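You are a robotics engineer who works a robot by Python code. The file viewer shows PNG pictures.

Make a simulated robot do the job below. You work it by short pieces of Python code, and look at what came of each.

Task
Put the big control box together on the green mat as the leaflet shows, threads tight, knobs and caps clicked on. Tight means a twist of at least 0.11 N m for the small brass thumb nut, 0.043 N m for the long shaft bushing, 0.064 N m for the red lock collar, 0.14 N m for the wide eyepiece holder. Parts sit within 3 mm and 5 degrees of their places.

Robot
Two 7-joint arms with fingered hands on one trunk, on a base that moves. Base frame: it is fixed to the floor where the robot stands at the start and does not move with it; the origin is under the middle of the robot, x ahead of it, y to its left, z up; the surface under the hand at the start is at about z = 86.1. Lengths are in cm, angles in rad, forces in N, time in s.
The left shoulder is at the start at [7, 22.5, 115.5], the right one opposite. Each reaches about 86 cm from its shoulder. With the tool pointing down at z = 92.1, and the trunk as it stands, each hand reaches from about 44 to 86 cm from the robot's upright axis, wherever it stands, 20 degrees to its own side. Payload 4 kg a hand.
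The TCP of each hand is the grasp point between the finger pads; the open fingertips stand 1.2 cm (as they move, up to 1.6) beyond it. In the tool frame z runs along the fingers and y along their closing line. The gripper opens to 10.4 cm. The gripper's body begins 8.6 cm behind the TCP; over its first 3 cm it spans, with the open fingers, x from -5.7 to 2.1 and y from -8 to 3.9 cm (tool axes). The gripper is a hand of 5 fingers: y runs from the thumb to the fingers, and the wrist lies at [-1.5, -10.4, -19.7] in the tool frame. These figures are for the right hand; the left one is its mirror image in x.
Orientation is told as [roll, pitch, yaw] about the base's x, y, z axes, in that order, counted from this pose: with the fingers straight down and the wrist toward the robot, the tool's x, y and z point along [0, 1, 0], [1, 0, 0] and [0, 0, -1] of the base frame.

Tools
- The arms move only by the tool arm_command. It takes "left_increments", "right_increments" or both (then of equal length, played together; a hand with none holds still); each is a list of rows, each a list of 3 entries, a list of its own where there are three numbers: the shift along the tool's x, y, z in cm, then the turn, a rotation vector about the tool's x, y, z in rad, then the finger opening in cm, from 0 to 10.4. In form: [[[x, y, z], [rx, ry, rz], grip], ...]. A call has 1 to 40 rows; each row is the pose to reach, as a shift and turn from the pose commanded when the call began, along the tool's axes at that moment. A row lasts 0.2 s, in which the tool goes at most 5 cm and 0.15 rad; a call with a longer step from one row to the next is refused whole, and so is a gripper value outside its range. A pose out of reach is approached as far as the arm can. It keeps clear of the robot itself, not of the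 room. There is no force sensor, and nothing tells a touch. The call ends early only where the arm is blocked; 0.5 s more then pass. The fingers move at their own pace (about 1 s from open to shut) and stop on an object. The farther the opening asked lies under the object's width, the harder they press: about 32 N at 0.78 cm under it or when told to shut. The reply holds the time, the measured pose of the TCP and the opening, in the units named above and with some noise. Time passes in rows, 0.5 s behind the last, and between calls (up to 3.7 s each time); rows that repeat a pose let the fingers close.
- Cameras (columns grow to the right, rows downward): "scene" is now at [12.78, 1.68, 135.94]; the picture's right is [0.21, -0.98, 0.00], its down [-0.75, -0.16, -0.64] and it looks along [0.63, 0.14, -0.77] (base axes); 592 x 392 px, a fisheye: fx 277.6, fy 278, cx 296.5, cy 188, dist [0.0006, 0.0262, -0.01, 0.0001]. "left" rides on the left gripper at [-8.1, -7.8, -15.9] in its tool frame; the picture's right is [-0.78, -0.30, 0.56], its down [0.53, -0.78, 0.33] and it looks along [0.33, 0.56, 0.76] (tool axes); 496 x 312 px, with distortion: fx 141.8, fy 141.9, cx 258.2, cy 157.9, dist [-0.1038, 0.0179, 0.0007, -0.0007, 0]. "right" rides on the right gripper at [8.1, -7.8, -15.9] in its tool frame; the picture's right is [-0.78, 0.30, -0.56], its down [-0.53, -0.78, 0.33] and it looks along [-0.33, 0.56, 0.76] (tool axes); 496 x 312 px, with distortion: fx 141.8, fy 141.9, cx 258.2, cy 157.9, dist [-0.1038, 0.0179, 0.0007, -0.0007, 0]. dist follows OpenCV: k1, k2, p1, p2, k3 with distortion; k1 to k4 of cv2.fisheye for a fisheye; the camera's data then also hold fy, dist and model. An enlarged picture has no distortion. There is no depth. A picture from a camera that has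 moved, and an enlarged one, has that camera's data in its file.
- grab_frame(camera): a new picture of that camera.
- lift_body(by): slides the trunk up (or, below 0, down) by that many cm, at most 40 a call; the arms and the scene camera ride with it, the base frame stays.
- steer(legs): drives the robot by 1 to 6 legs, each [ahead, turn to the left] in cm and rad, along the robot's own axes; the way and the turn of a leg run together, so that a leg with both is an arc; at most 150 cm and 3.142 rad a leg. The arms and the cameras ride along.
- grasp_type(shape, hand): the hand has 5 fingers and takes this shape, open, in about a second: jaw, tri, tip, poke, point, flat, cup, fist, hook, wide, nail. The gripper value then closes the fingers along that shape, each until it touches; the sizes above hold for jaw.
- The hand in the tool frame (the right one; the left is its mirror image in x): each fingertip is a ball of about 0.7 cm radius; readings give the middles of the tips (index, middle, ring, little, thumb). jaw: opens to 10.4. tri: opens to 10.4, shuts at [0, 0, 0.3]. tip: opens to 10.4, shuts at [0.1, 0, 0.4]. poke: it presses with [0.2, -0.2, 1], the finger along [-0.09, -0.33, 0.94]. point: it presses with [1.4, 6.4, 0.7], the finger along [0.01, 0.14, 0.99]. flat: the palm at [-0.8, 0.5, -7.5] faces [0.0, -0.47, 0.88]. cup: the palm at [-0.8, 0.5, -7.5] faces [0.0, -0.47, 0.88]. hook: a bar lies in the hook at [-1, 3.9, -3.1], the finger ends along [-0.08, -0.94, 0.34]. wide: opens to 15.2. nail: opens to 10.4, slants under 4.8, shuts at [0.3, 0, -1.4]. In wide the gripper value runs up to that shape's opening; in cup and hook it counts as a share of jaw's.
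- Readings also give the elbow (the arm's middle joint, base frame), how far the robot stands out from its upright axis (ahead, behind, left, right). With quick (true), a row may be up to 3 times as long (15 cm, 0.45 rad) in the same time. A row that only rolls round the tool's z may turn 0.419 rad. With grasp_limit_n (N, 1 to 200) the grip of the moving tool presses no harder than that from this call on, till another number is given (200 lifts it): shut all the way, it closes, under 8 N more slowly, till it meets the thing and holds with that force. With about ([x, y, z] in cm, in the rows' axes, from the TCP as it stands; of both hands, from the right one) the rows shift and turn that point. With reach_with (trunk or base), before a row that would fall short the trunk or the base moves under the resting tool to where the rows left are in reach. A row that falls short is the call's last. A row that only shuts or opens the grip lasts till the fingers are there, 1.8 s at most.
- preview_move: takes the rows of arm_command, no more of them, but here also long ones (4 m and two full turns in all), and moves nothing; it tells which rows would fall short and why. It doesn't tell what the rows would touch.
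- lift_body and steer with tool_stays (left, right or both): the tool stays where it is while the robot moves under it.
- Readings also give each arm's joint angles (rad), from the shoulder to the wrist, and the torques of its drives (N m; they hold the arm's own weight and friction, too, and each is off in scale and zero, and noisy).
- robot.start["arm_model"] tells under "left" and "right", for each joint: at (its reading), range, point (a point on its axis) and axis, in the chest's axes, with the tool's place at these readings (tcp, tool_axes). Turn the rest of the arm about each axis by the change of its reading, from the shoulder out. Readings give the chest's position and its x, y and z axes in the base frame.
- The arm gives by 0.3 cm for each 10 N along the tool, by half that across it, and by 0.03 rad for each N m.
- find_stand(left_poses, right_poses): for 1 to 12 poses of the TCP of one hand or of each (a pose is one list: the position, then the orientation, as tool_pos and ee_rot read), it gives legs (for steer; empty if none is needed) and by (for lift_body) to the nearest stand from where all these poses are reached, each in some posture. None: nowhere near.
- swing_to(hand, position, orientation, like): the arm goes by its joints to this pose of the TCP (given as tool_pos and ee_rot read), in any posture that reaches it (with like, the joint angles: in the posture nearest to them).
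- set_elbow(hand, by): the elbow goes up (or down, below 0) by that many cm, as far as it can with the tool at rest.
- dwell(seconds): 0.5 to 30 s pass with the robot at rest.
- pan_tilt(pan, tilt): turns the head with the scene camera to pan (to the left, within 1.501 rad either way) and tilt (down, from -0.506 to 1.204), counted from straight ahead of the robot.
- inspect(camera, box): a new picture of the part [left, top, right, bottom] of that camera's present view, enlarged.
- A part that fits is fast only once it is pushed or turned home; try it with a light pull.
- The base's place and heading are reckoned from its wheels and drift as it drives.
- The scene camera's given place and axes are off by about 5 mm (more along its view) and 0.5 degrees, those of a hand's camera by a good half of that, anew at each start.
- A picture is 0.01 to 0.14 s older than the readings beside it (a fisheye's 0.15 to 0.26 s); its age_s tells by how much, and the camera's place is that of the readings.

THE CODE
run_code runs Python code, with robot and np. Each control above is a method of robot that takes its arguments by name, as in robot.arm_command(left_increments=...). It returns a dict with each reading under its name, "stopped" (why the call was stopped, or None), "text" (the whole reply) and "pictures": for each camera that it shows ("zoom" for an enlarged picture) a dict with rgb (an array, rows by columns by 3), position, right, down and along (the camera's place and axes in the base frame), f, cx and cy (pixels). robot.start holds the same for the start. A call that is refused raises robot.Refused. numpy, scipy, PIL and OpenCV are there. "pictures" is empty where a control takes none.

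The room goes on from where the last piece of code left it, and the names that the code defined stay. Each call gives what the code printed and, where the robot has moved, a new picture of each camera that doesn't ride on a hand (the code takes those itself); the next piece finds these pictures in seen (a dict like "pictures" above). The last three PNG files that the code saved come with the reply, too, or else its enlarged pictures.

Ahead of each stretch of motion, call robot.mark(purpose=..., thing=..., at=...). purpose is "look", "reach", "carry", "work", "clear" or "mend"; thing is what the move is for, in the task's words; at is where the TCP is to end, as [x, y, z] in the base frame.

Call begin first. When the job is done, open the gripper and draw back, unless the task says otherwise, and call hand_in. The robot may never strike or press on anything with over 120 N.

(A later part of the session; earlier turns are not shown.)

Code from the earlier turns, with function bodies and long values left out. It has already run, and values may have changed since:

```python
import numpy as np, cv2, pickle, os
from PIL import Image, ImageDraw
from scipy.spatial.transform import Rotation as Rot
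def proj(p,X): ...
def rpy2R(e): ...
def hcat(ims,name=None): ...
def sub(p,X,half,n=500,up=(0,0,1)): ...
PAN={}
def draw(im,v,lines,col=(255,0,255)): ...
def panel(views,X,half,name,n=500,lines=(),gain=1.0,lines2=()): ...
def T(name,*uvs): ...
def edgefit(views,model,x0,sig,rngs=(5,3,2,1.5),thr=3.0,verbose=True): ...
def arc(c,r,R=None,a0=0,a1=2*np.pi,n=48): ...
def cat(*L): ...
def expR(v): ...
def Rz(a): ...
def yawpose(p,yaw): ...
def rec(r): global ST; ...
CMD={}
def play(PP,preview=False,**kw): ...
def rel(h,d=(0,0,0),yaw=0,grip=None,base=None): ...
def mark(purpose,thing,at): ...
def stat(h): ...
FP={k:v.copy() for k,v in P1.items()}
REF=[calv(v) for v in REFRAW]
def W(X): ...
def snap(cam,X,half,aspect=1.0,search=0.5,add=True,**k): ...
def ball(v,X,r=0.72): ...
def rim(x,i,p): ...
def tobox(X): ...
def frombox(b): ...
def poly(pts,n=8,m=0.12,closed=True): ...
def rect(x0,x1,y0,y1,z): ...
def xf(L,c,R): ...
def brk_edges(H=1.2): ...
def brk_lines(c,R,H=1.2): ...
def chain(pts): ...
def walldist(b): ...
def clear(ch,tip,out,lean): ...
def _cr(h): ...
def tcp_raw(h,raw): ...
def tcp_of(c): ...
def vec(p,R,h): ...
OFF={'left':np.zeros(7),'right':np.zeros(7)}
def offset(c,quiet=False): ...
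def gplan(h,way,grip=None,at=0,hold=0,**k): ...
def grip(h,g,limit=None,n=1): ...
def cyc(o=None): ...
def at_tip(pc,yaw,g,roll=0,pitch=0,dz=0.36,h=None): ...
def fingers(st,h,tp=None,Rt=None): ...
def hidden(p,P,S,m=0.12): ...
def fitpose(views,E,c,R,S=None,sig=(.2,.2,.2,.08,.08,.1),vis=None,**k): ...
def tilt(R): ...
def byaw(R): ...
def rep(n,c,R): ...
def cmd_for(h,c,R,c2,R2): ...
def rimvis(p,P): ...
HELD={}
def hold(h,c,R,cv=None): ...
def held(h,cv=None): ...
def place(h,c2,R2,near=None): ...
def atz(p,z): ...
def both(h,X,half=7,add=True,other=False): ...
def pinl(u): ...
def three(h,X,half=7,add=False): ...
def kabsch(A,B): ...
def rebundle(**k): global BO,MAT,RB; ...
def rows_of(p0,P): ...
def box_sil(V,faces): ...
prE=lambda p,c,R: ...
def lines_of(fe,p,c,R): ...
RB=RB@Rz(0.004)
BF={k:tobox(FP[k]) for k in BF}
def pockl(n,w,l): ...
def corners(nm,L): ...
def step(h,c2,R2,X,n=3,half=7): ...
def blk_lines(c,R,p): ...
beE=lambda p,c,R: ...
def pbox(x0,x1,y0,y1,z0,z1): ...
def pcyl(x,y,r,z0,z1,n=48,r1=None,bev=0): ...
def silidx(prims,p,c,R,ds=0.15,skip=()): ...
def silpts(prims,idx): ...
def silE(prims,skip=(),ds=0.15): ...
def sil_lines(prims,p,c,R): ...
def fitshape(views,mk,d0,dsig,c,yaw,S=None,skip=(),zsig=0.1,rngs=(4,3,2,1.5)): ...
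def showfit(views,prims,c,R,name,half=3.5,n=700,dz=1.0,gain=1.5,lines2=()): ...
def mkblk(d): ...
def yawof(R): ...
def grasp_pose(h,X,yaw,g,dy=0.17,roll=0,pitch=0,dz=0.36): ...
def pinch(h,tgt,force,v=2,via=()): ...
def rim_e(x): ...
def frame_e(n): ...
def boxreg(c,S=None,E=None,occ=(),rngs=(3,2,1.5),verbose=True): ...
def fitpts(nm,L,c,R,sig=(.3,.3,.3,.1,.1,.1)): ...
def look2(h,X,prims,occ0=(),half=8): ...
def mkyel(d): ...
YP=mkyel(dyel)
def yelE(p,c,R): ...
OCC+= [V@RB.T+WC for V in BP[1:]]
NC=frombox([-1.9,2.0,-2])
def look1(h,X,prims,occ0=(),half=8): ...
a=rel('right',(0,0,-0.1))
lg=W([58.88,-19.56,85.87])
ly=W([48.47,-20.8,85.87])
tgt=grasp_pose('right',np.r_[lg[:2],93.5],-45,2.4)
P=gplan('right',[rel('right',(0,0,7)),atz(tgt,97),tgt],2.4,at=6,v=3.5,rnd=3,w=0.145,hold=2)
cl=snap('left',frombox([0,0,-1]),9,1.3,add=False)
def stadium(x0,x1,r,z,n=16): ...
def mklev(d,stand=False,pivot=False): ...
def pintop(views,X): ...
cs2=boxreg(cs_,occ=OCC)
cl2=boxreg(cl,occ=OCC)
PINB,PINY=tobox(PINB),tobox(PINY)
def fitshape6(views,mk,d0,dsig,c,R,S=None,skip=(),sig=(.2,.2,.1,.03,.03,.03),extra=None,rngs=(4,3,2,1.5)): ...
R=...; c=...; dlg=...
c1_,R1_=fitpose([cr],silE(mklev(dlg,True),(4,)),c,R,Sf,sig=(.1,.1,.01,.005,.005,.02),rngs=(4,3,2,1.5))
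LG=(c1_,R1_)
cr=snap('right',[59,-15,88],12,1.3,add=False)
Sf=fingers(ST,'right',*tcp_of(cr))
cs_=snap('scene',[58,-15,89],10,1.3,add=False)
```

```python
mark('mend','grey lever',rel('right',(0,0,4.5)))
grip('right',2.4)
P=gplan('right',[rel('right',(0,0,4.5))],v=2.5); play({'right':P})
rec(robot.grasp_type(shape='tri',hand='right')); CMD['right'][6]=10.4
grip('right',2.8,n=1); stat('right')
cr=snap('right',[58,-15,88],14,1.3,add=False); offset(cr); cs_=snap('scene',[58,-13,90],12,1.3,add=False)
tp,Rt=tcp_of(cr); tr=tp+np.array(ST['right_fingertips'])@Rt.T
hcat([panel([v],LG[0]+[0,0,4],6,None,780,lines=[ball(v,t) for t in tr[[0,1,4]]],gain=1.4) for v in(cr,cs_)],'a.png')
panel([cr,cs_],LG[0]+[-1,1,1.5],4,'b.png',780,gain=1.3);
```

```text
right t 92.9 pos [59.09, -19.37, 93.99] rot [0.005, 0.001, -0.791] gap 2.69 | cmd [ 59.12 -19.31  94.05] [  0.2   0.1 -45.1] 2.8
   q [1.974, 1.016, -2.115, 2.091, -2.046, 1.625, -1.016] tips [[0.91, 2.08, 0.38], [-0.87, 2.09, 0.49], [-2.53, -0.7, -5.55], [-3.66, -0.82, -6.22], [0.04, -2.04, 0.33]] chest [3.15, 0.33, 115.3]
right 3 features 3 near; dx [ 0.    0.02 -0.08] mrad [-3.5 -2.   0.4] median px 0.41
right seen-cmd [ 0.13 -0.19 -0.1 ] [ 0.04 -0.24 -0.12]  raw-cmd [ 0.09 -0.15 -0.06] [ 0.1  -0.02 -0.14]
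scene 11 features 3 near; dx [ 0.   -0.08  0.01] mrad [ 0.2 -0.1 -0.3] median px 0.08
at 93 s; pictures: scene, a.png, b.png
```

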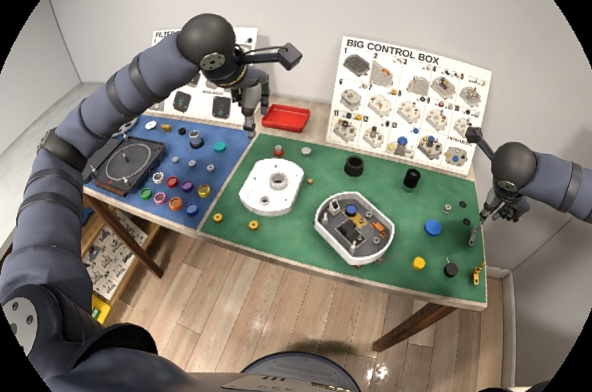

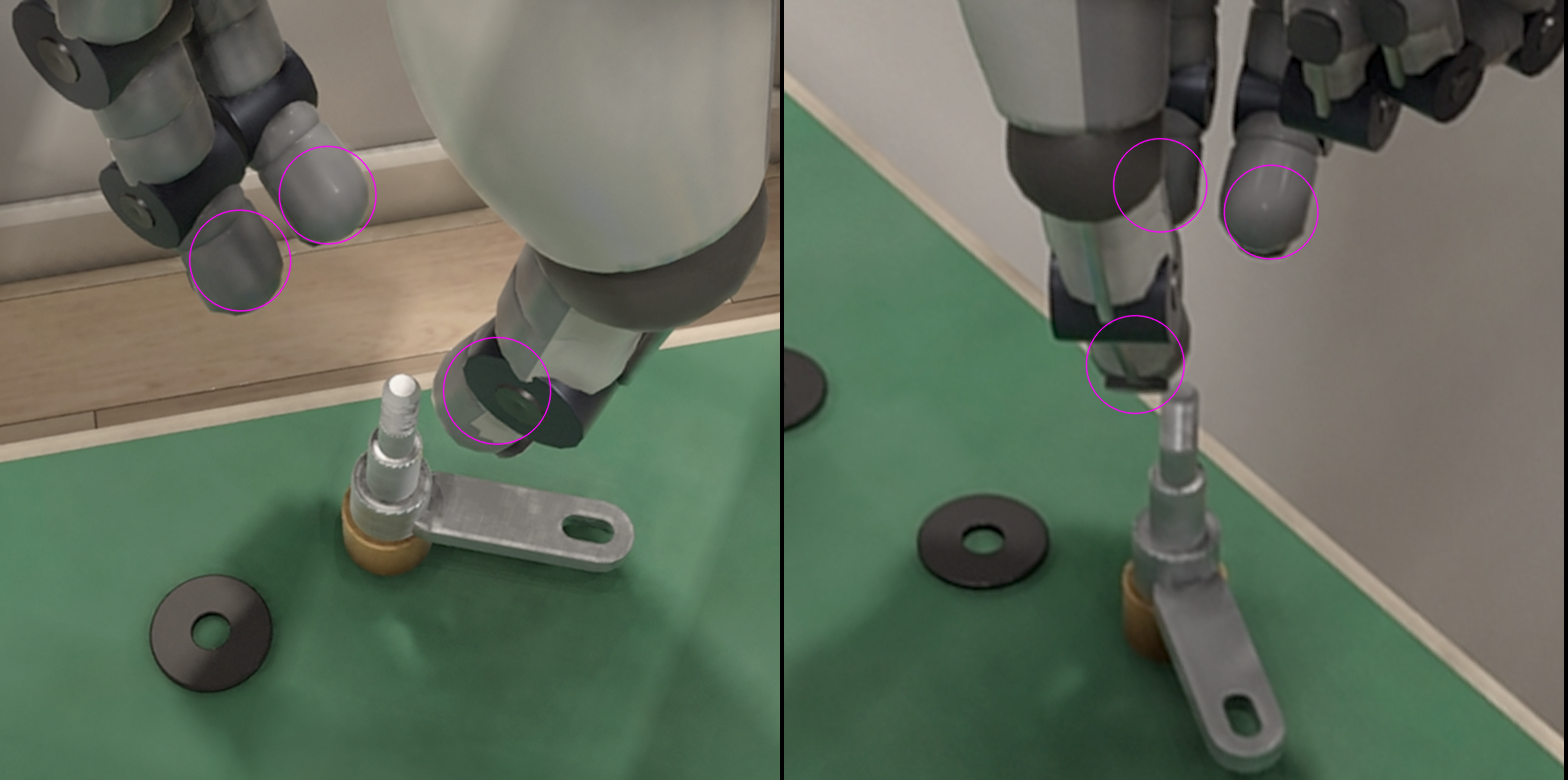

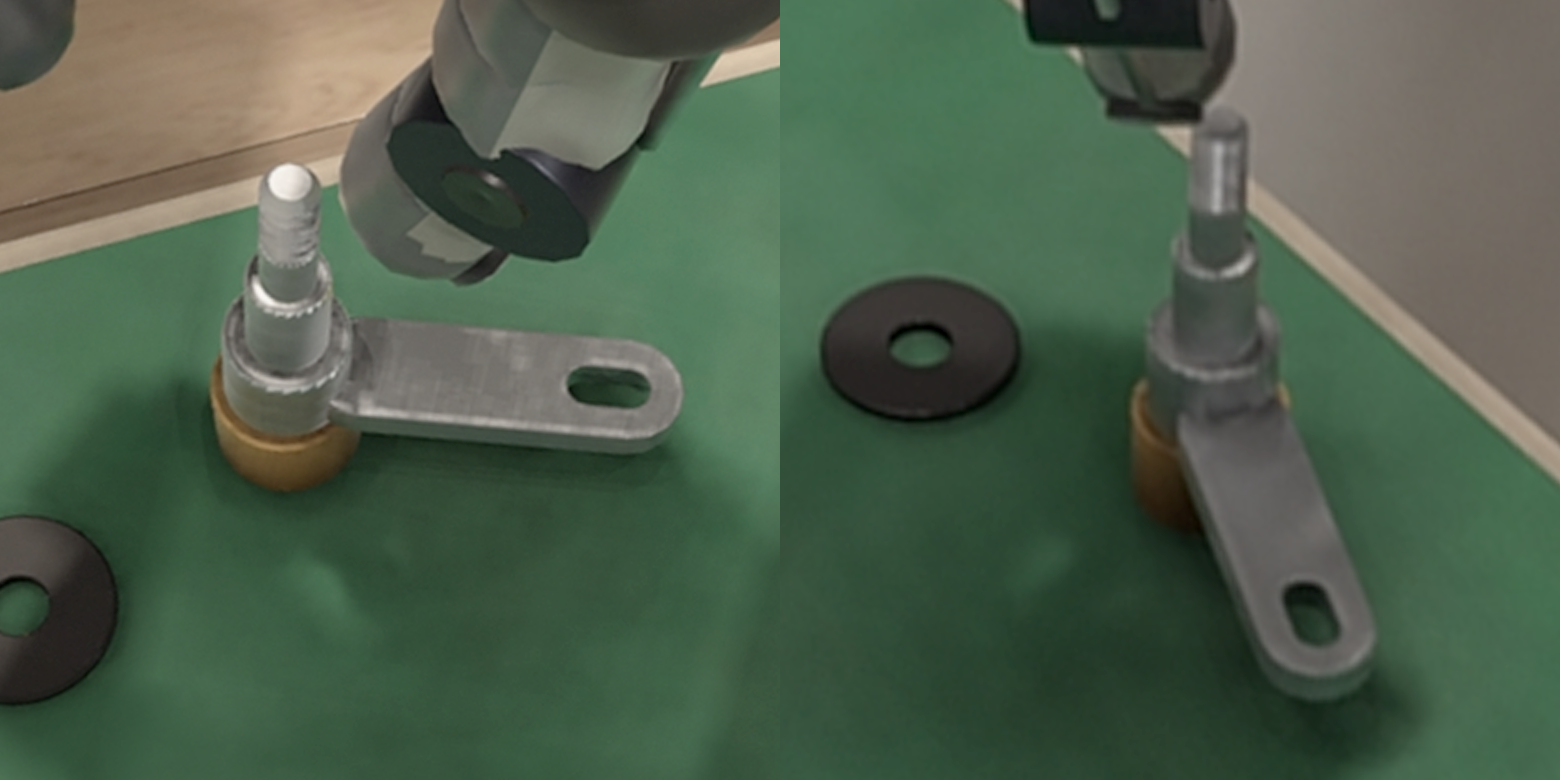

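```python
def levE(d,slot):
    prims=mklev(d)
    def E(p,c,R):
        s=stadium(slot-.24,slot+.24,.25,d[3],8); e=[s,s+0.02*(np.roll(s,-1,0)-np.roll(s,1,0))]
        return cat(silE(prims,ds=.12)(p,c,R),e)
    return E
c,R=fitpts('b',[((0,0,dlg[2]),(290,181)),((0,0,dlg[2]),(1222,122)),((3.52,0,dlg[3]),(609,386)),((3.52,0,dlg[3]),(1312,613)),((0,0,dlg[0]),(287,335)),((0,0,dlg[0]),(1214,336))],LG[0],Rz(np.radians(172))); print(c,np.degrees(Rot.from_matrix(R).as_euler('xyz')))
c,R=fitpose([cr,cs_],silE(mklev(dlg,True),(4,)),c,R,sig=(.05,.05,.05,.02,.02,.02),rngs=(3,2,1.5)); print(c,np.degrees(Rot.from_matrix(R).as_euler('xyz'))); LG=(c,R)
showfit([cr,cs_],mklev(dlg),c,R,'a.png',n=600,half=3.6,dz=1.5)
tgt=grasp_pose('right',c+R@[0,0,0.75],yawof(R)+90-360,2.3)
print(play({'right':gplan('right',[rel('right',(0,0,3),base=tgt),tgt],2.3,v=2)},preview=True))
```

```text
res mm [0.4 0.5 0.3 0.4 0.2 0.8]
[ 59.24 -19.39  87.34] [ -1.92   1.84 169.38]
  fit: [('44/75', 0.52), ('46/66', 0.45)]
[ 59.2  -19.42  87.37] [ -0.79   1.78 168.47]
every row is in reach
right fingertips at the last pose, as now bent (base frame): [[59.5, -21.7, 88.2], [57.7, -21.3, 88.2], [56.7, -18.3, 94.1], [55.5, -17.9, 94.8], [59.4, -17.4, 88.3]]
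at 93 s; pictures: scene, a.png
```

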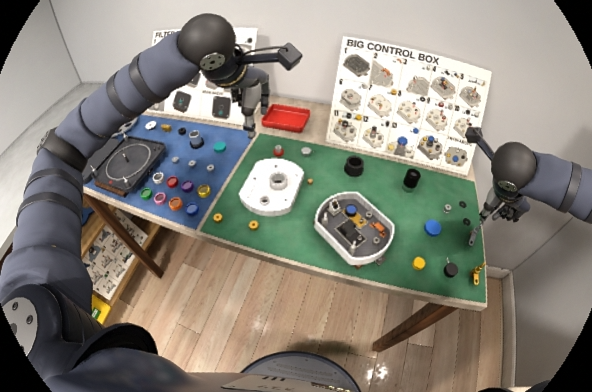

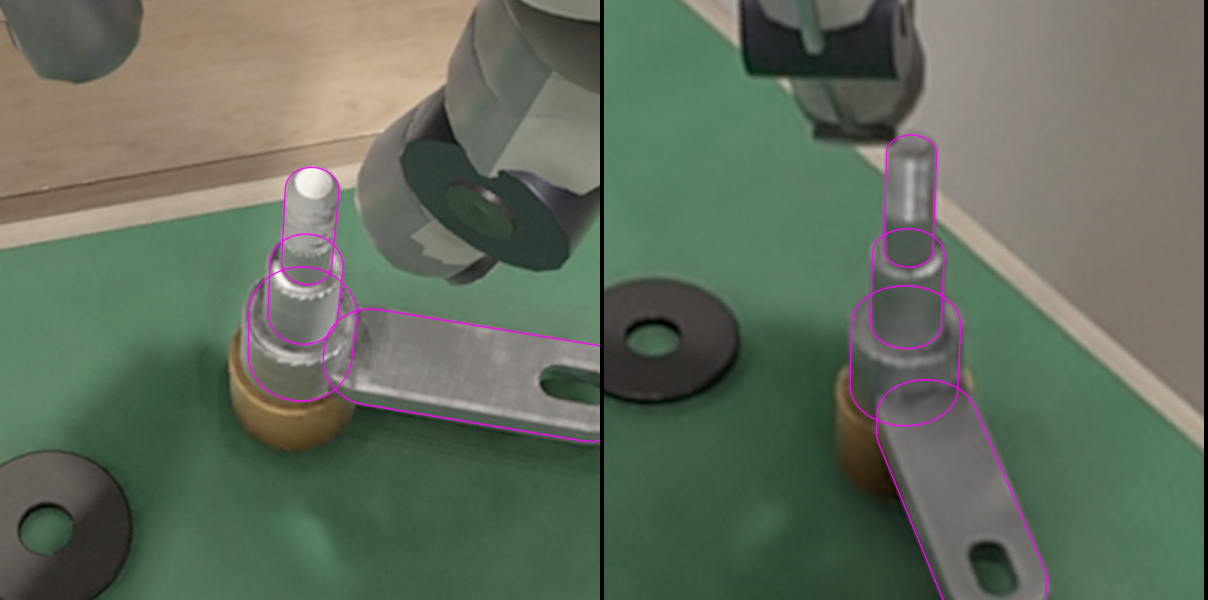

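```python
c,R=LG
tgt=grasp_pose('right',c+R@[0,0,0.85],yawof(R)+90-360,2.3,roll=8,dy=0.1)
mark('reach','grey lever',tgt)
rec(robot.grasp_type(shape='tip',hand='right')); CMD['right'][6]=10.4
play({'right':gplan('right',[rel('right',(0,0,3.8),base=tgt),tgt],2.3,v=2,hold=2,rnd=1)}); stat('right')
cr=snap('right',[57,-16,88],14,1.3,add=False); offset(cr); cs_=snap('scene',[58,-13,90],12,1.3,add=False)
tp,Rt=tcp_of(cr); tr=tp+np.array(ST['right_fingertips'])@Rt.T; Sf=fingers(ST,'right',tp,Rt)
c2,R2=fitpose([cr],silE(mklev(dlg,True),(4,)),c,R,Sf,sig=(.2,.2,.02,.01,.01,.01),rngs=(6,4,3,2,1.5)); print(c2,c,'hub in tool frame',Rt.T@(c2+R2@[0,0,.85]-tp))
hcat([panel([v],c+[0,0,1.5],3.6,None,780,lines=[ball(v,t) for t in tr[[0,4]]],lines2=sil_lines(mklev(dlg),v,c2,R2),gain=1.4) for v in(cr,cs_)],'a.png');
```

```text
right t 96.7 pos [59.09, -19.34, 88.52] rot [0.138, 0.003, -1.773] gap 2.41 | cmd [ 58.93 -19.31  88.67] [   8.     0.2 -101.4] 2.3
   q [1.806, 0.773, -2.126, 1.778, -1.689, 1.78, -0.096] tips [[0.15, 1.89, 0.45], [-0.89, -0.41, -4.67], [-2.53, -0.7, -5.55], [-3.61, -0.83, -6.17], [0.01, -1.98, 0.26]] chest [3.16, 0.34, 115.25]
too few 1
right seen-cmd [ 0.31  0.04 -0.05] [-0.01  0.01 -0.27]  raw-cmd [ 0.31  0.04 -0.05] [-0.01  0.01 -0.27]
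scene 9 features 2 near; dx [-0.01 -0.07  0.01] mrad [ 0.  -0.3 -0.5] median px 0.12
  fit: [('29/57', 0.32)]
[ 59.32 -19.37  87.37] [ 59.2  -19.42  87.37] hub in tool frame [-0.01  0.09  0.41]
at 97 s; pictures: scene, a.png
```

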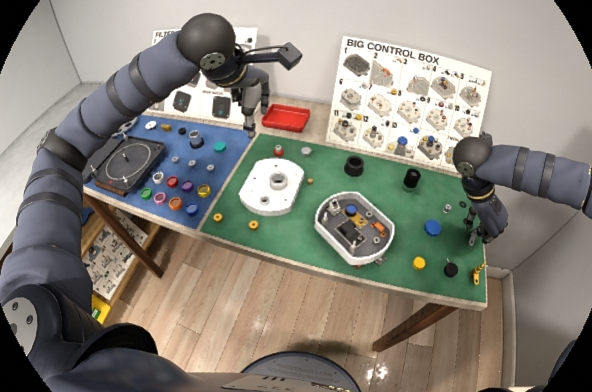

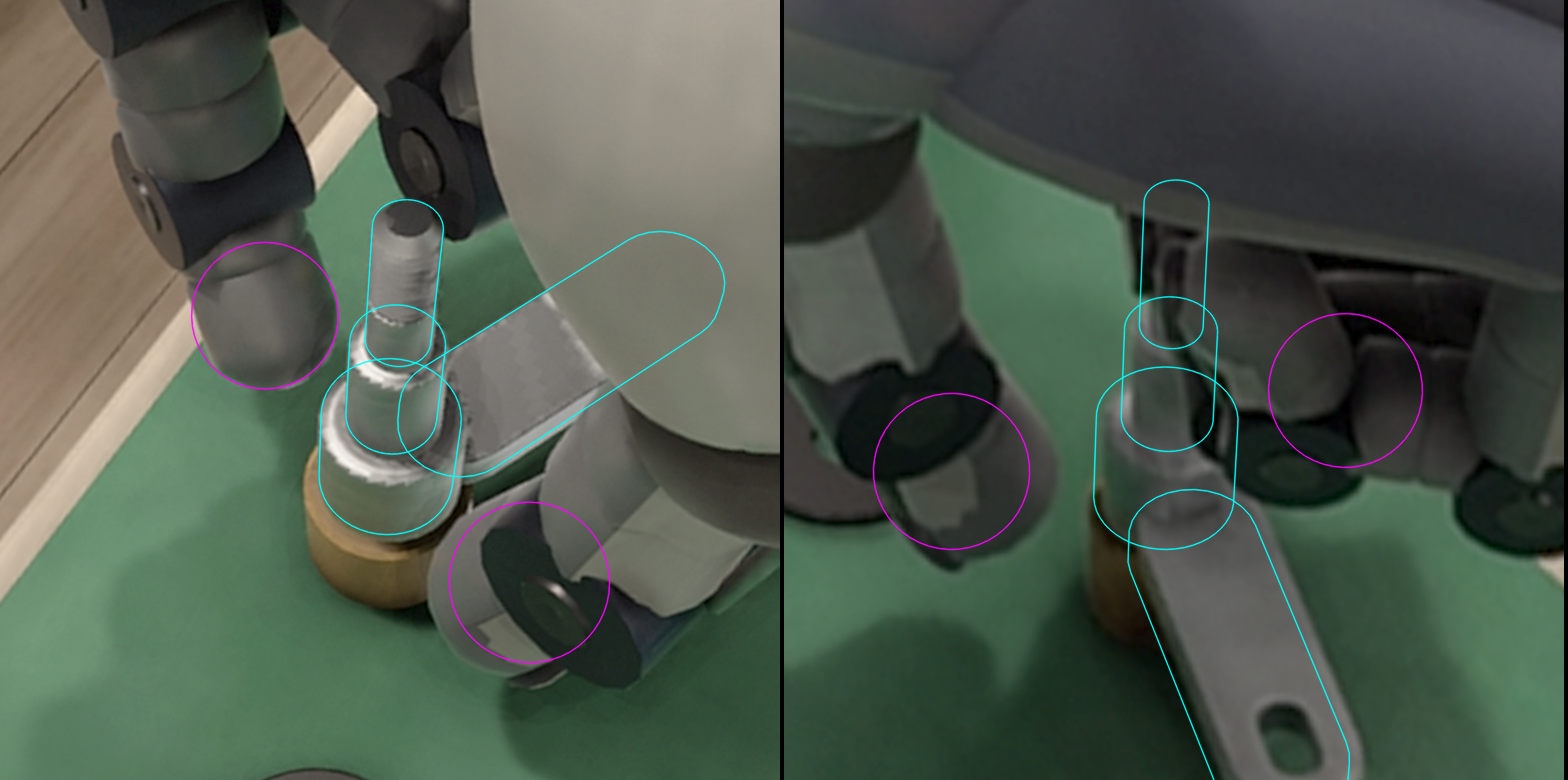

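```python
t=rel('right',Rt@[-0.09,0.17,0.0]); P=np.array([t,t,t]); P[2,6]=0
play({'right':P},grasp_limit_n=7); stat('right')
cr=snap('right',[57,-16,88],14,1.3,add=False); offset(cr)
tp,Rt=tcp_of(cr); tr=tp+np.array(ST['right_fingertips'])@Rt.T; Sf=fingers(ST,'right',tp,Rt)
c2,R2=fitpose([cr],silE(mklev(dlg,True),(4,)),c2,R2,Sf,sig=(.2,.2,.02,.02,.02,.05),rngs=(8,6,4,3,2,1.5)); print(c2,np.degrees(Rot.from_matrix(R2).as_euler('xyz')),'hub in tool frame',Rt.T@(c2+R2@[0,0,.85]-tp))
cs_=snap('scene',[58,-13,90],12,1.3,add=False)
hcat([panel([v],c+[0,0,1.5],3.6,None,780,lines2=sil_lines(mklev(dlg),v,c2,R2),gain=1.4) for v in(cr,cs_)],'a.png');
```

```text
right t 98.6 pos [58.82, -19.35, 88.49] rot [0.136, 0.006, -1.772] gap 1.13 | cmd [ 58.81 -19.46  88.66] [   8.     0.2 -101.4] 0.0
   q [1.806, 0.778, -2.126, 1.785, -1.691, 1.778, -0.094] tips [[0.17, 1.1, 0.29], [-0.93, -0.25, -5.25], [-2.54, -0.68, -5.96], [-3.56, -0.69, -6.6], [0.06, -1.2, 0.27]] chest [3.15, 0.35, 115.25]
too few 1
right seen-cmd [ 0.33 -0.01 -0.3 ] [-0.19  0.07 -0.17]  raw-cmd [ 0.33 -0.01 -0.3 ] [-0.19  0.07 -0.17]
  fit: [('15/36', 0.21)]
[ 59.23 -19.46  87.37] [  1.71   2.65 168.96] hub in tool frame [ 0.03 -0.04  0.15]
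scene 9 features 2 near; dx [ 0.01 -0.04  0.  ] mrad [-0.2 -0.  -0.6] median px 0.09
at 99 s; pictures: scene, a.png
```

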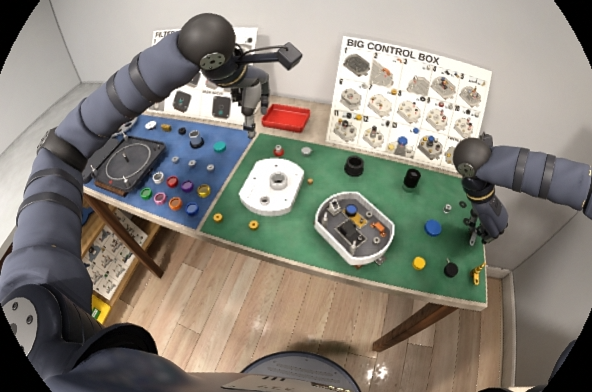

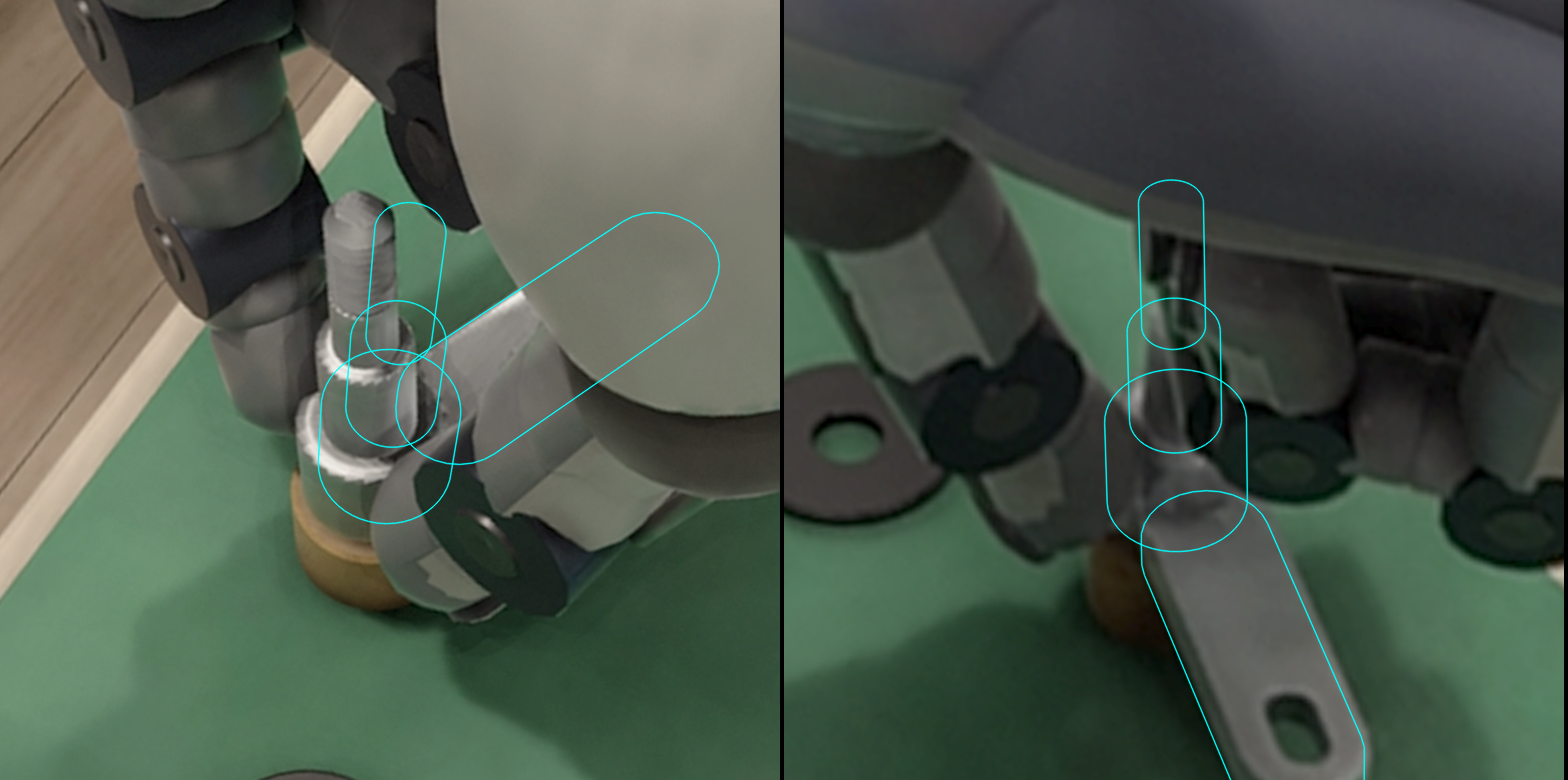

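```python
OFF['right'][:6]=[0.2,-0.1,-0.08,0,0,-0.002]
Rt=rpy2R(CMD['right'][3:6]); Rl=Rz(np.radians(169)); HELD['right']=(np.array([0.12,-0.05,0.41])-Rt.T@[0,0,.85],Rt.T@Rl)
BG=BF['bossG'].copy(); BY=BF['bossY'].copy()
vs=[cs2,cl2]+REF
for k in('bossG','bossY'): print(k,BF[k],tobox(edgefit(vs,lambda x,i,p:cat(arc(x[:3],x[3],n=24),arc(x[:3],x[4],n=36)),list(FP[k])+[.31,.68],[.1,.1,.1,.03,.03],rngs=(2,1.5),verbose=False)[:3]))
d=PINB-BG; RG=RB@Rz(np.arctan2(d[1],d[0])); print(np.hypot(*d[:2]),byaw(RG))
tgt=place('right',frombox(BG+[0,0,1.9]),RG,near=-162); print(tgt)
mark('carry','grey lever',rel('right',(0,0,-1.9),base=tgt))
P=gplan('right',[rel('right',(0,0,1.5)),atz(CMD['right'],96.5),atz(tgt,96.5),tgt],v=3.2,rnd=2.5,hold=3); print(len(P),play({'right':P},preview=True)); play({'right':P}); stat('right')
OCC+=[V@RB.T+NC for V in YP[1:]]; PIV=(0.27,0.8)
cr,cs_,c,R,Sf=look2('right',frombox([2,0,-1]),mklev(dlg),OCC)
cl=boxreg(snap('left',frombox([1,0,0]),9,1.3,add=False),Sf,occ=OCC)
panel([cr,cs_,cl],frombox([4.3,0,1.2]),4,'a.png',520,gain=1.3,lines=sil_lines(mklev(dlg),cr,c,R)); panel([cr,cs_],frombox([4.3,0,1.2]),3.8,'b.png',780,gain=1.3);
```

```text
bossG [ 5.4   1.   -0.81] [ 5.42  0.99 -0.84]
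bossY [ 0.01  4.42 -0.83] [ 0.01  4.4  -0.85]
3.494351799858569 -137.16
[45.81  2.95 92.52  0.14  0.   -2.84  0.  ]
17 every row is in reach
right fingertips at the last pose, as now bent (base frame): [[44.9, 2.4, 92.2], [45.7, 4.6, 97.6], [45.5, 6.3, 98.1], [45.2, 7.4, 98.6], [47.0, 3.2, 92.2]]
right t 102.1 pos [45.89, 2.95, 92.29] rot [0.14, 0.004, -2.841] gap 1.09 | cmd [45.81  2.95 92.52] [   8.     0.2 -162.9] 0.0
   q [1.806, 0.278, -2.023, 1.532, -0.799, 1.625, 1.082] tips [[0.18, 1.24, 0.42], [-0.87, -0.28, -5.79], [-2.5, -0.34, -6.66], [-3.68, -0.58, -7.02], [0.15, -1.19, 0.25]] chest [3.13, 0.43, 115.68]
right 6 features 6 near; dx [-0.19  0.16 -0.04] mrad [ 2.  -0.9 -2.2] median px 0.27
too few 2
  boxreg right 246 of 359 dx [ 0.04 -0.05  0.05] [1.29 0.12 1.51] shift at box px [ 0.09 -0.2 ]
  boxreg scene 242 of 350 dx [-0.02 -0.12  0.05] [ 1.77  0.16 -0.23] shift at box px [-1.27  0.2 ]
right seen-cmd [ 0.09  0.07 -0.28] [-0.04  0.05 -0.03]  raw-cmd [ 0.23 -0.1  -0.29] [ 0.13 -0.04  0.01]
pred box pos [5.29 0.82 0.89] yaw -137.08 lean (u,v) deg [ 0.06 -0.02]
left 7 features 7 near; dx [0.06 0.17 0.01] mrad [ 0.3  0.3 -1.3] median px 0.3
  boxreg left 338 of 442 dx [-0.1   0.01 -0.04] [-0.23 -2.95 -0.06] shift at box px [-0.17 -0.32]
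at 102 s; pictures: scene, a.png, b.png
```

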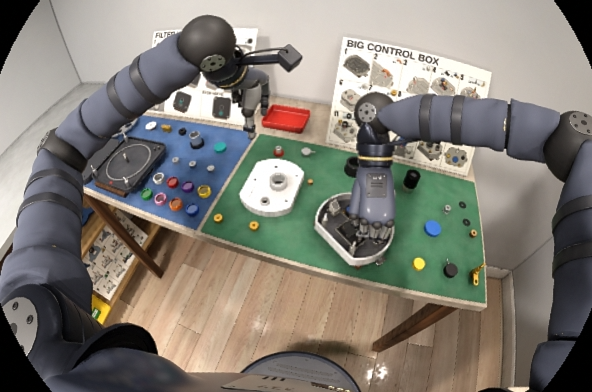

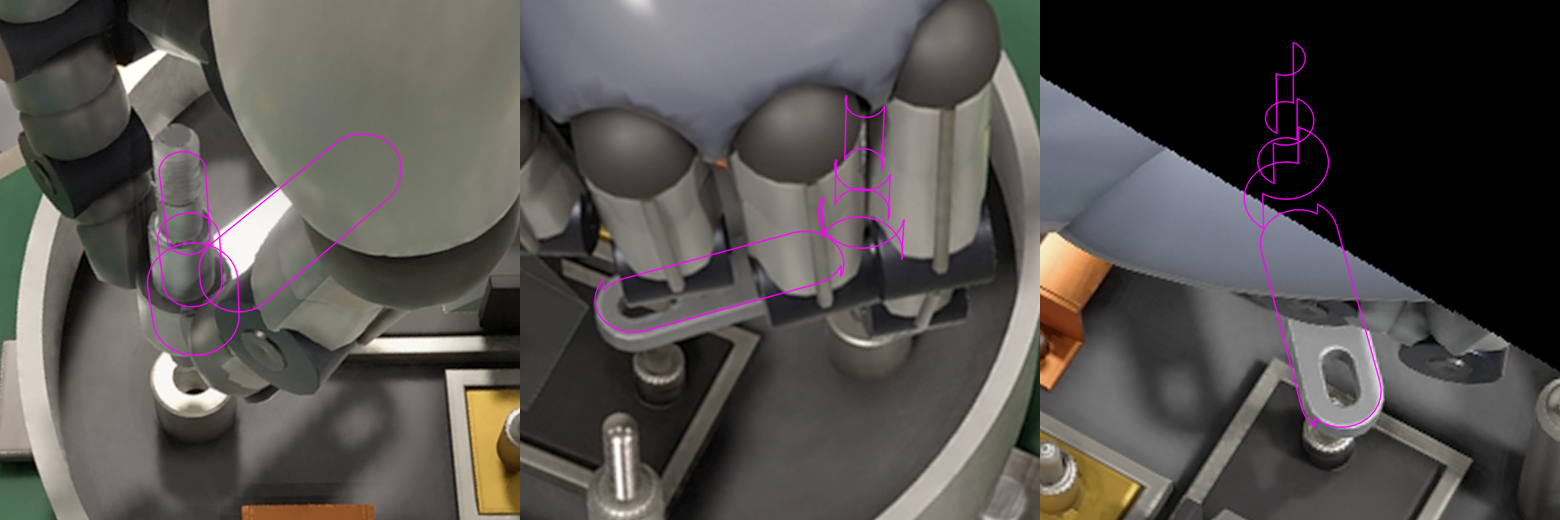

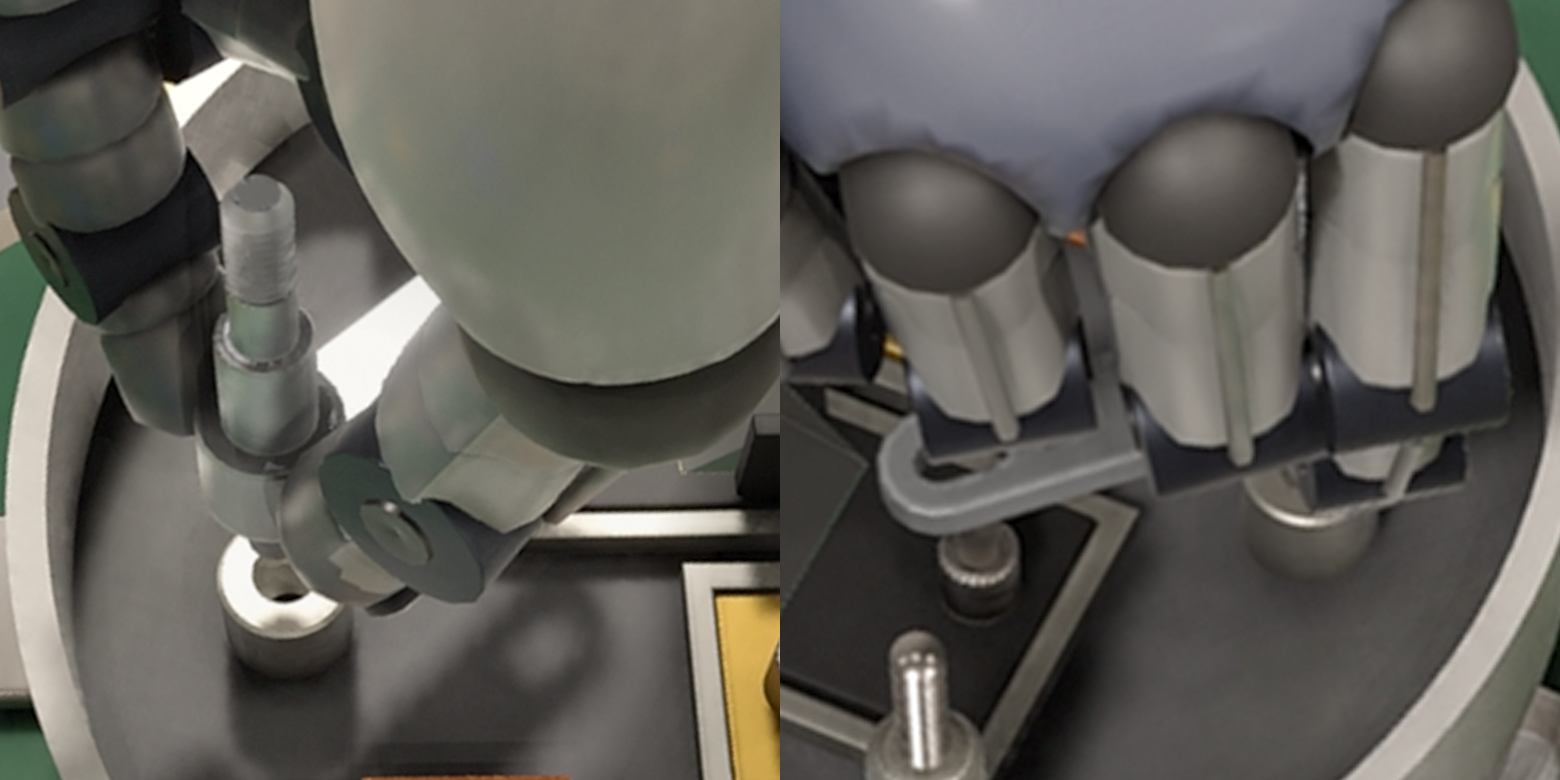

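```python
vs=[sub(cr,frombox([5.3,0.8,2.0]),2.4,620),sub(cs_,frombox([3.4,-0.9,0.8]),1.7,620),sub(cl,frombox([3.1,-1.2,0.8]),1.5,620)]
def showv(vs,name,gain=1.3,lines=()):
    ims=[]
    for v in vs:
        im=(255*(v['rgb']/255.)**(1/gain)).astype(np.uint8); draw(im,v,lines(v) if callable(lines) else lines); ims.append(im)
    Image.fromarray(np.hstack(ims)).save(name); PAN[name[0]]=(vs,vs[0]['rgb'].shape[0])
showv(vs,'a.png')
```

```text
at 102 s; pictures: a.png
```

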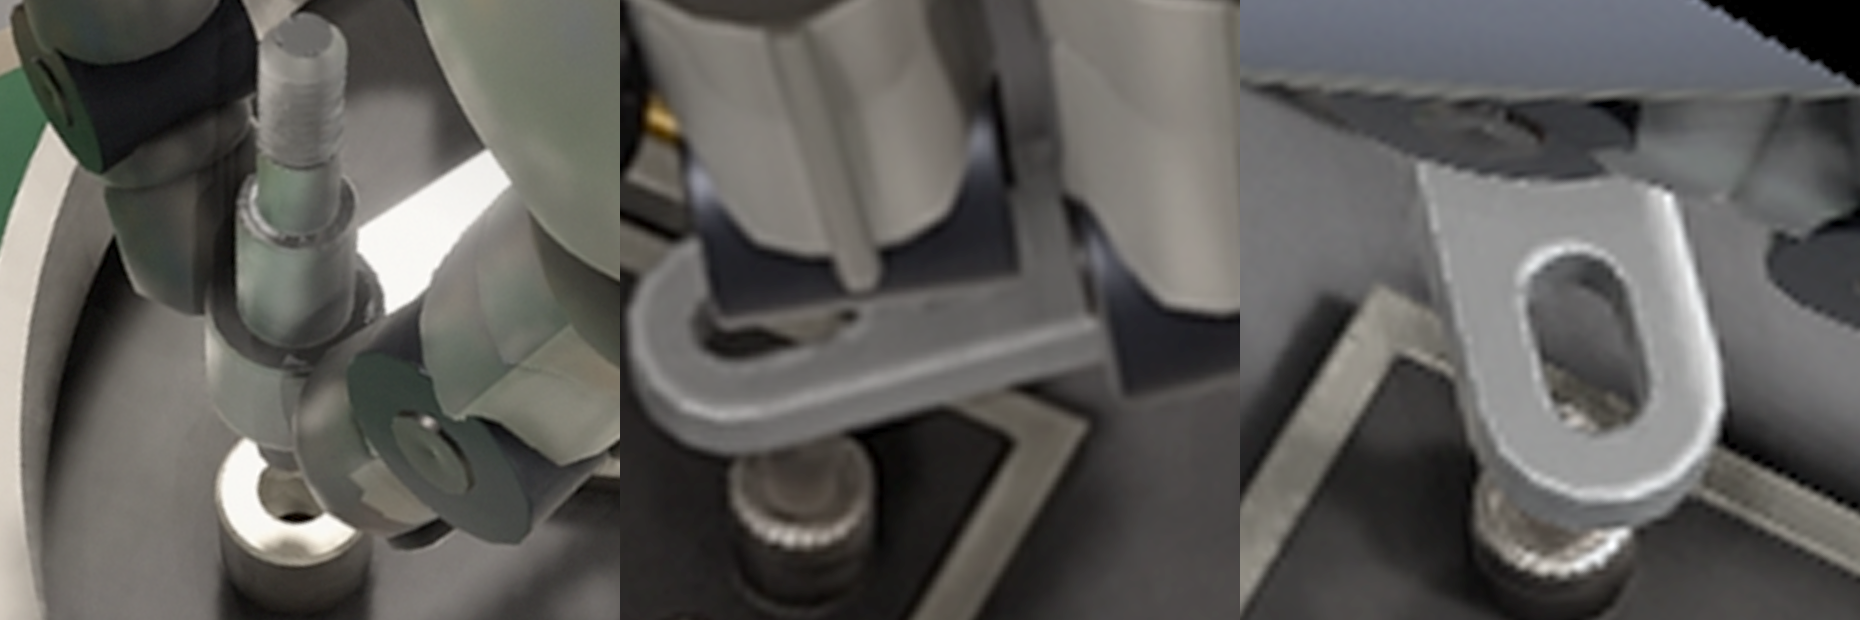

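```python
c,R=fitpts('a',[((0,0,dlg[2]),(302,35)),((0,0,dlg[1]),(297,207)),((0,0,dlg[0]),(294,310)),((3.5,0,dlg[3]),(1585,340)),((3.65,0,dlg[3]),(1597,380)),((3.65,0,dlg[3]),(757,327))],c,R); rep('pts',c,R)
def maskvis(nm,polys):
    vs,n=PAN[nm]
    def vis(p,P):
        i=[np.allclose(v['position'],p['position']) for v in vs].index(True); uv=proj(vs[i],P)+[i*n,0]
        return np.array([any(cv2.pointPolygonTest(np.array(pl,np.float32),(float(a),float(b)),False)>0 for pl in polys) for a,b in uv])
    return vis
vis=maskvis('a',[[(180,0),(380,0),(380,200),(500,120),(480,170),(380,300),(280,340),(280,450),(180,450)],[(620,240),(690,240),(690,340),(880,335),(1090,330),(1090,400),(860,430),(620,470)],[(1400,190),(1740,220),(1740,480),(1660,545),(1500,500)]])
def levE2(d,slot):
    prims=mklev(d)
    def E(p,c,R):
        s=stadium(slot-.24,slot+.24,.25,d[3],8); e=[s,s+0.02*(np.roll(s,-1,0)-np.roll(s,1,0))]
        return cat(silE(prims,ds=.08)(p,c,R),e)
    return E
c,R=fitpose([cr,cs_,cl],levE2(dlg,3.5),c,R,vis=vis,sig=(.05,.05,.1,.02,.02,.02),rngs=(3,2,1.5)); rep('edges',c,R)
print('pivot end',tobox(c+R@[0,0,-.8]),'slot',tobox(c+R@[3.5,0,.2]),BG,PINB)
showv(vs,'b.png',lines=lambda v:sil_lines(mklev(dlg,pivot=True),v,c,R)+[stadium(3.26,3.74,.25,dlg[3])@R.T+c])
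```

```text
res mm [0.5 0.3 0.7 0.3 0.4 0.5]
pts box pos [5.36 0.99 0.99] yaw -135.66 lean (u,v) deg [ 0.76 -7.97]
  fit: [('28/83', 0.57), ('16/41', 0.52), ('23/38', 0.45)]
edges box pos [5.4  0.98 1.06] yaw -135.71 lean (u,v) deg [-0.02 -7.6 ]
pivot end [5.4  1.08 0.27] slot [ 2.9  -1.48  0.93] [ 5.4   1.   -0.81] [ 2.83 -1.38  0.06]
at 102 s; pictures: b.png
```

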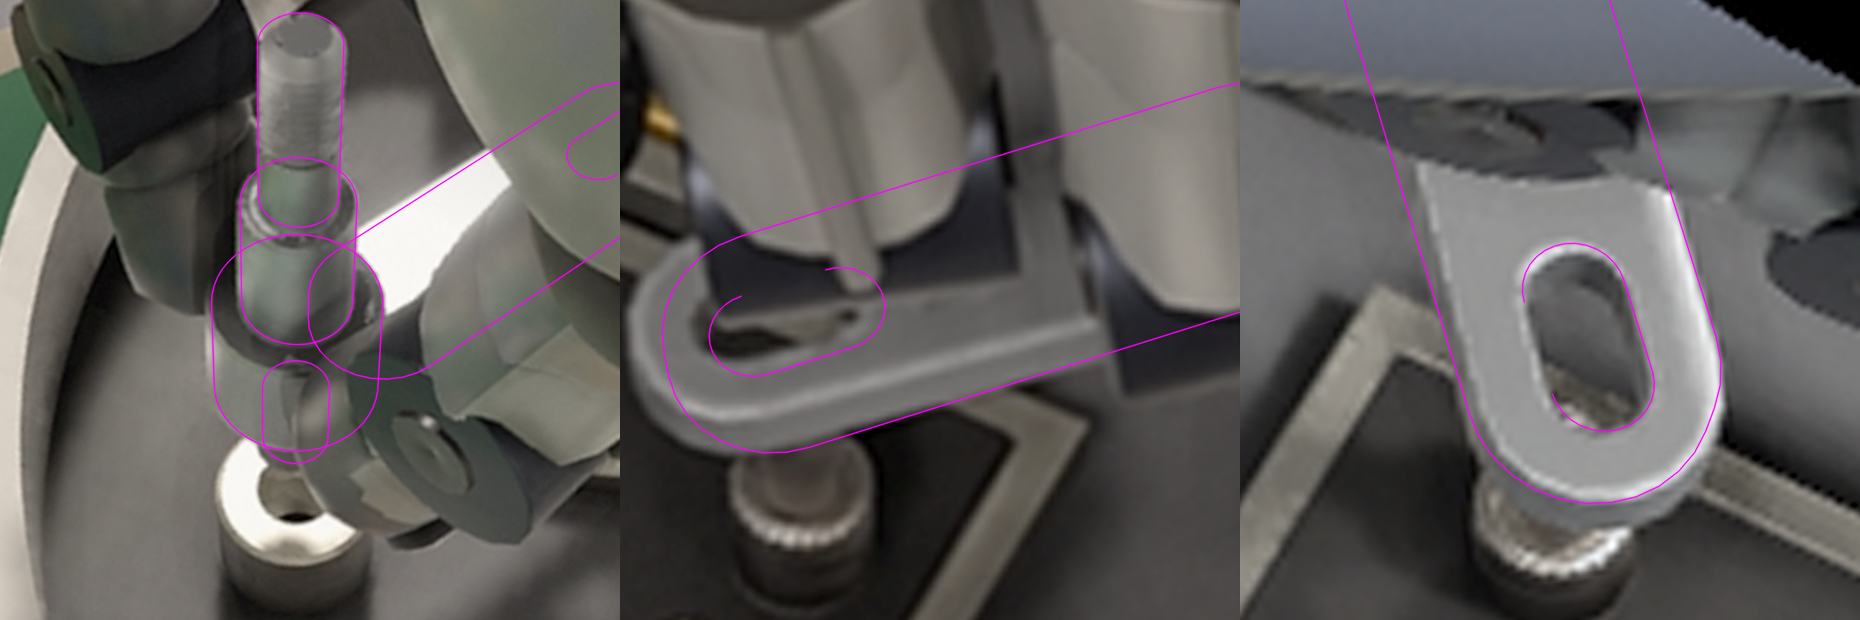

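```python
dlg=np.array([1.17,2.38,4.2,.49,3.75,.68,.45,.29])
def mklev(d,stand=False,pivot=False):
    h1,h2,h3,za,L,r1,r2,r3=d
    o=[pcyl(0,0,r1,0,h1,bev=.04),pcyl(0,0,r2,h1-.05,h2,bev=.03),pcyl(0,0,r3,h2-.05,h3,bev=.11),np.vstack([stadium(0.9,L,.6,za-.3),stadium(0.9,L,.6,za)])]
    if stand: o.append(pcyl(0,0,.8,-1.2,0))
    if pivot: o.append(pcyl(0,0,PIV[0],-PIV[1],0.05,bev=.08))
    return o
c,R=fitpts('a',[((0,0,dlg[2]),(302,35)),((0,0,dlg[1]),(297,207)),((0,0,dlg[0]),(293,313)),((3.49,0,dlg[3]),(1585,340)),((3.75,0,dlg[3]),(1598,385)),((3.75,0,dlg[3]),(745,327))],c,R); rep('pts',c,R)
print('pivot end',tobox(c+R@[0,0,-.8]),'slot',tobox(c+R@[3.5,0,.2]),BG,PINB)
showv(vs,'b.png',lines=lambda v:sil_lines(mklev(dlg,pivot=True),v,c,R)+[stadium(3.24,3.74,.25,dlg[3])@R.T+c,stadium(1,3.75,.6,dlg[3])@R.T+c])
```

```text
res mm [0.3 0.1 0.6 0.2 0.1 0.4]
pts box pos [5.38 1.   0.96] yaw -135.91 lean (u,v) deg [ 0.22 -7.01]
pivot end [5.38 1.09 0.17] slot [ 2.88 -1.46  0.87] [ 5.4   1.   -0.81] [ 2.83 -1.38  0.06]
at 102 s; pictures: b.png
```

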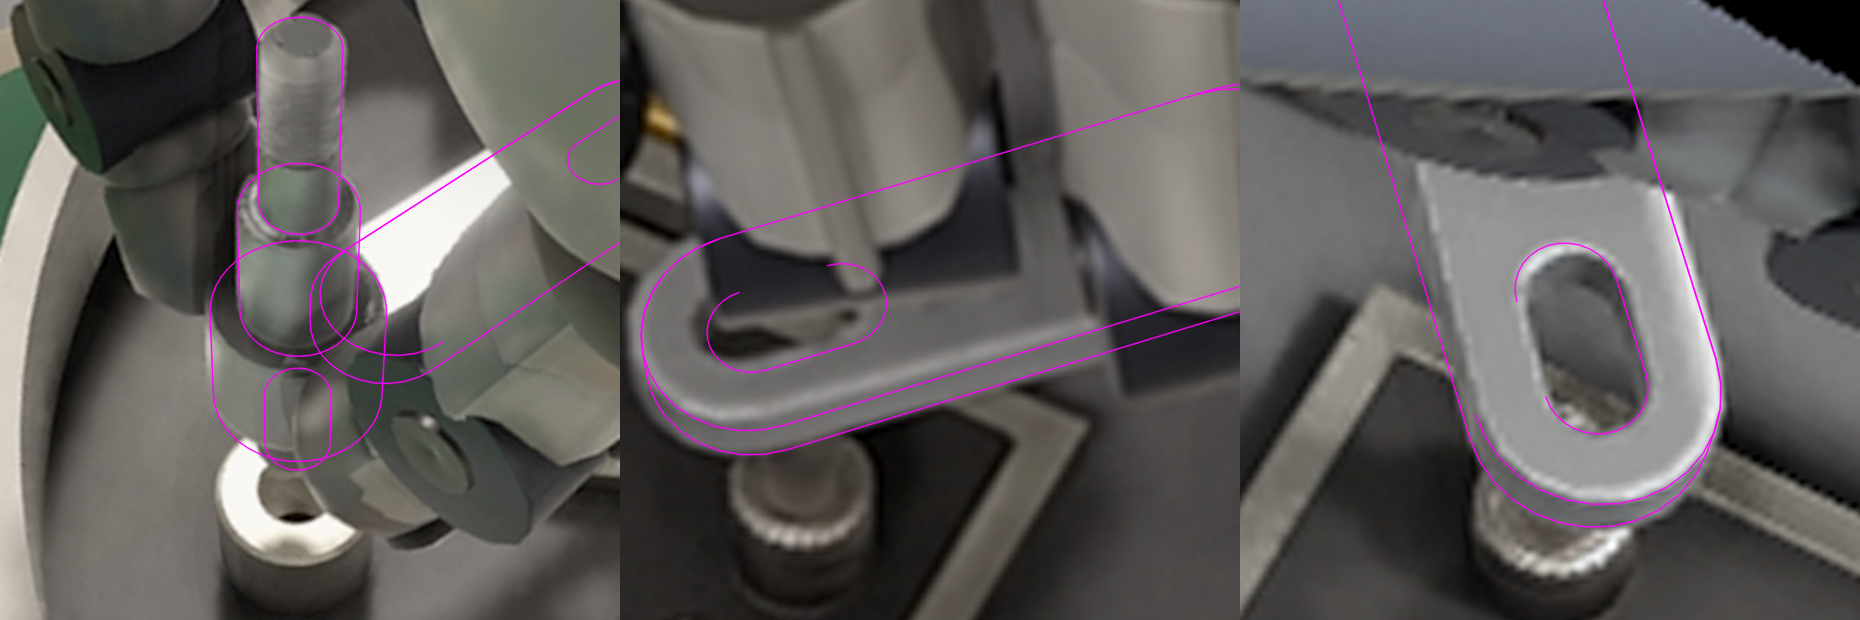

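```python
hold('right',c+RB@[0.03,-0.01,0.03],RB@expR([0,-0.005,0])@RB.T@R,cr)
BG=np.array([5.41,0.995,-0.83]); BY=np.array([0.01,4.41,-0.84])
t=place('right',frombox(BG+[0,0,1.08]),RG); play({'right':np.array([(t+CMD['right'])/2,t,t,t,t])}); stat('right')
cr,cs_,c,R,Sf=look2('right',frombox([2,0,-1]),mklev(dlg),OCC)
cl=boxreg(snap('left',frombox([1,0,0]),9,1.3,add=False),Sf,occ=OCC)
vs=[sub(cr,c+[0,0,1.1],2.4,620),sub(cs_,c+R@[2.6,0,0],1.7,620),sub(cl,c+R@[3,0,0],1.5,620)]
levL=lambda d,s:(lambda v:sil_lines(mklev(d,pivot=True),v,c,R)+[stadium(s-.25,s+.25,.25,d[3])@R.T+c])
showv(vs,'a.png'); showv(vs,'b.png',lines=levL(dlg,3.49))
```

```text
right t 103.2 pos [45.92, 2.92, 91.76] rot [0.052, -0.088, -2.865] gap 1.09 | cmd [45.95  2.89 91.81] [   3.1   -4.9 -164.1] 0.0
   q [1.751, 0.314, -2.002, 1.468, -0.747, 1.658, 0.997] tips [[0.18, 1.24, 0.42], [-0.87, -0.28, -5.79], [-2.5, -0.34, -6.66], [-3.68, -0.58, -7.02], [0.15, -1.19, 0.25]] chest [3.12, 0.44, 115.68]
right 6 features 6 near; dx [-0.16  0.09 -0.1 ] mrad [ 1.5 -0.2 -0.3] median px 0.22
scene 3 features 3 near; dx [ 0.01 -0.   -0.03] mrad [-0.1 -0.4 -2.2] median px 0.27
  boxreg right 226 of 349 dx [0.03 0.01 0.17] [-3.39 -2.11  1.27] shift at box px [0.   0.25]
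  boxreg scene 259 of 352 dx [-0.04 -0.13  0.07] [1.53 0.17 1.64] shift at box px [ 0.12 -0.06]
right seen-cmd [ 0.18 -0.05 -0.04] [ 0.06 -0.14  0.07]  raw-cmd [ 0.28 -0.12 -0.07] [-0.08 -0.24  0.02]
pred box pos [5.48 1.13 0.49] yaw -137.06 lean (u,v) deg [-0.2   0.08]
left 6 features 6 near; dx [ 0.09  0.15 -0.04] mrad [ 0.3  0.4 -2. ] median px 0.28
  boxreg left 336 of 442 dx [-0.11  0.03 -0.01] [-0.75 -2.82  0.62] shift at box px [-0.05 -0.2 ]
at 103 s; pictures: scene, a.png, b.png
```

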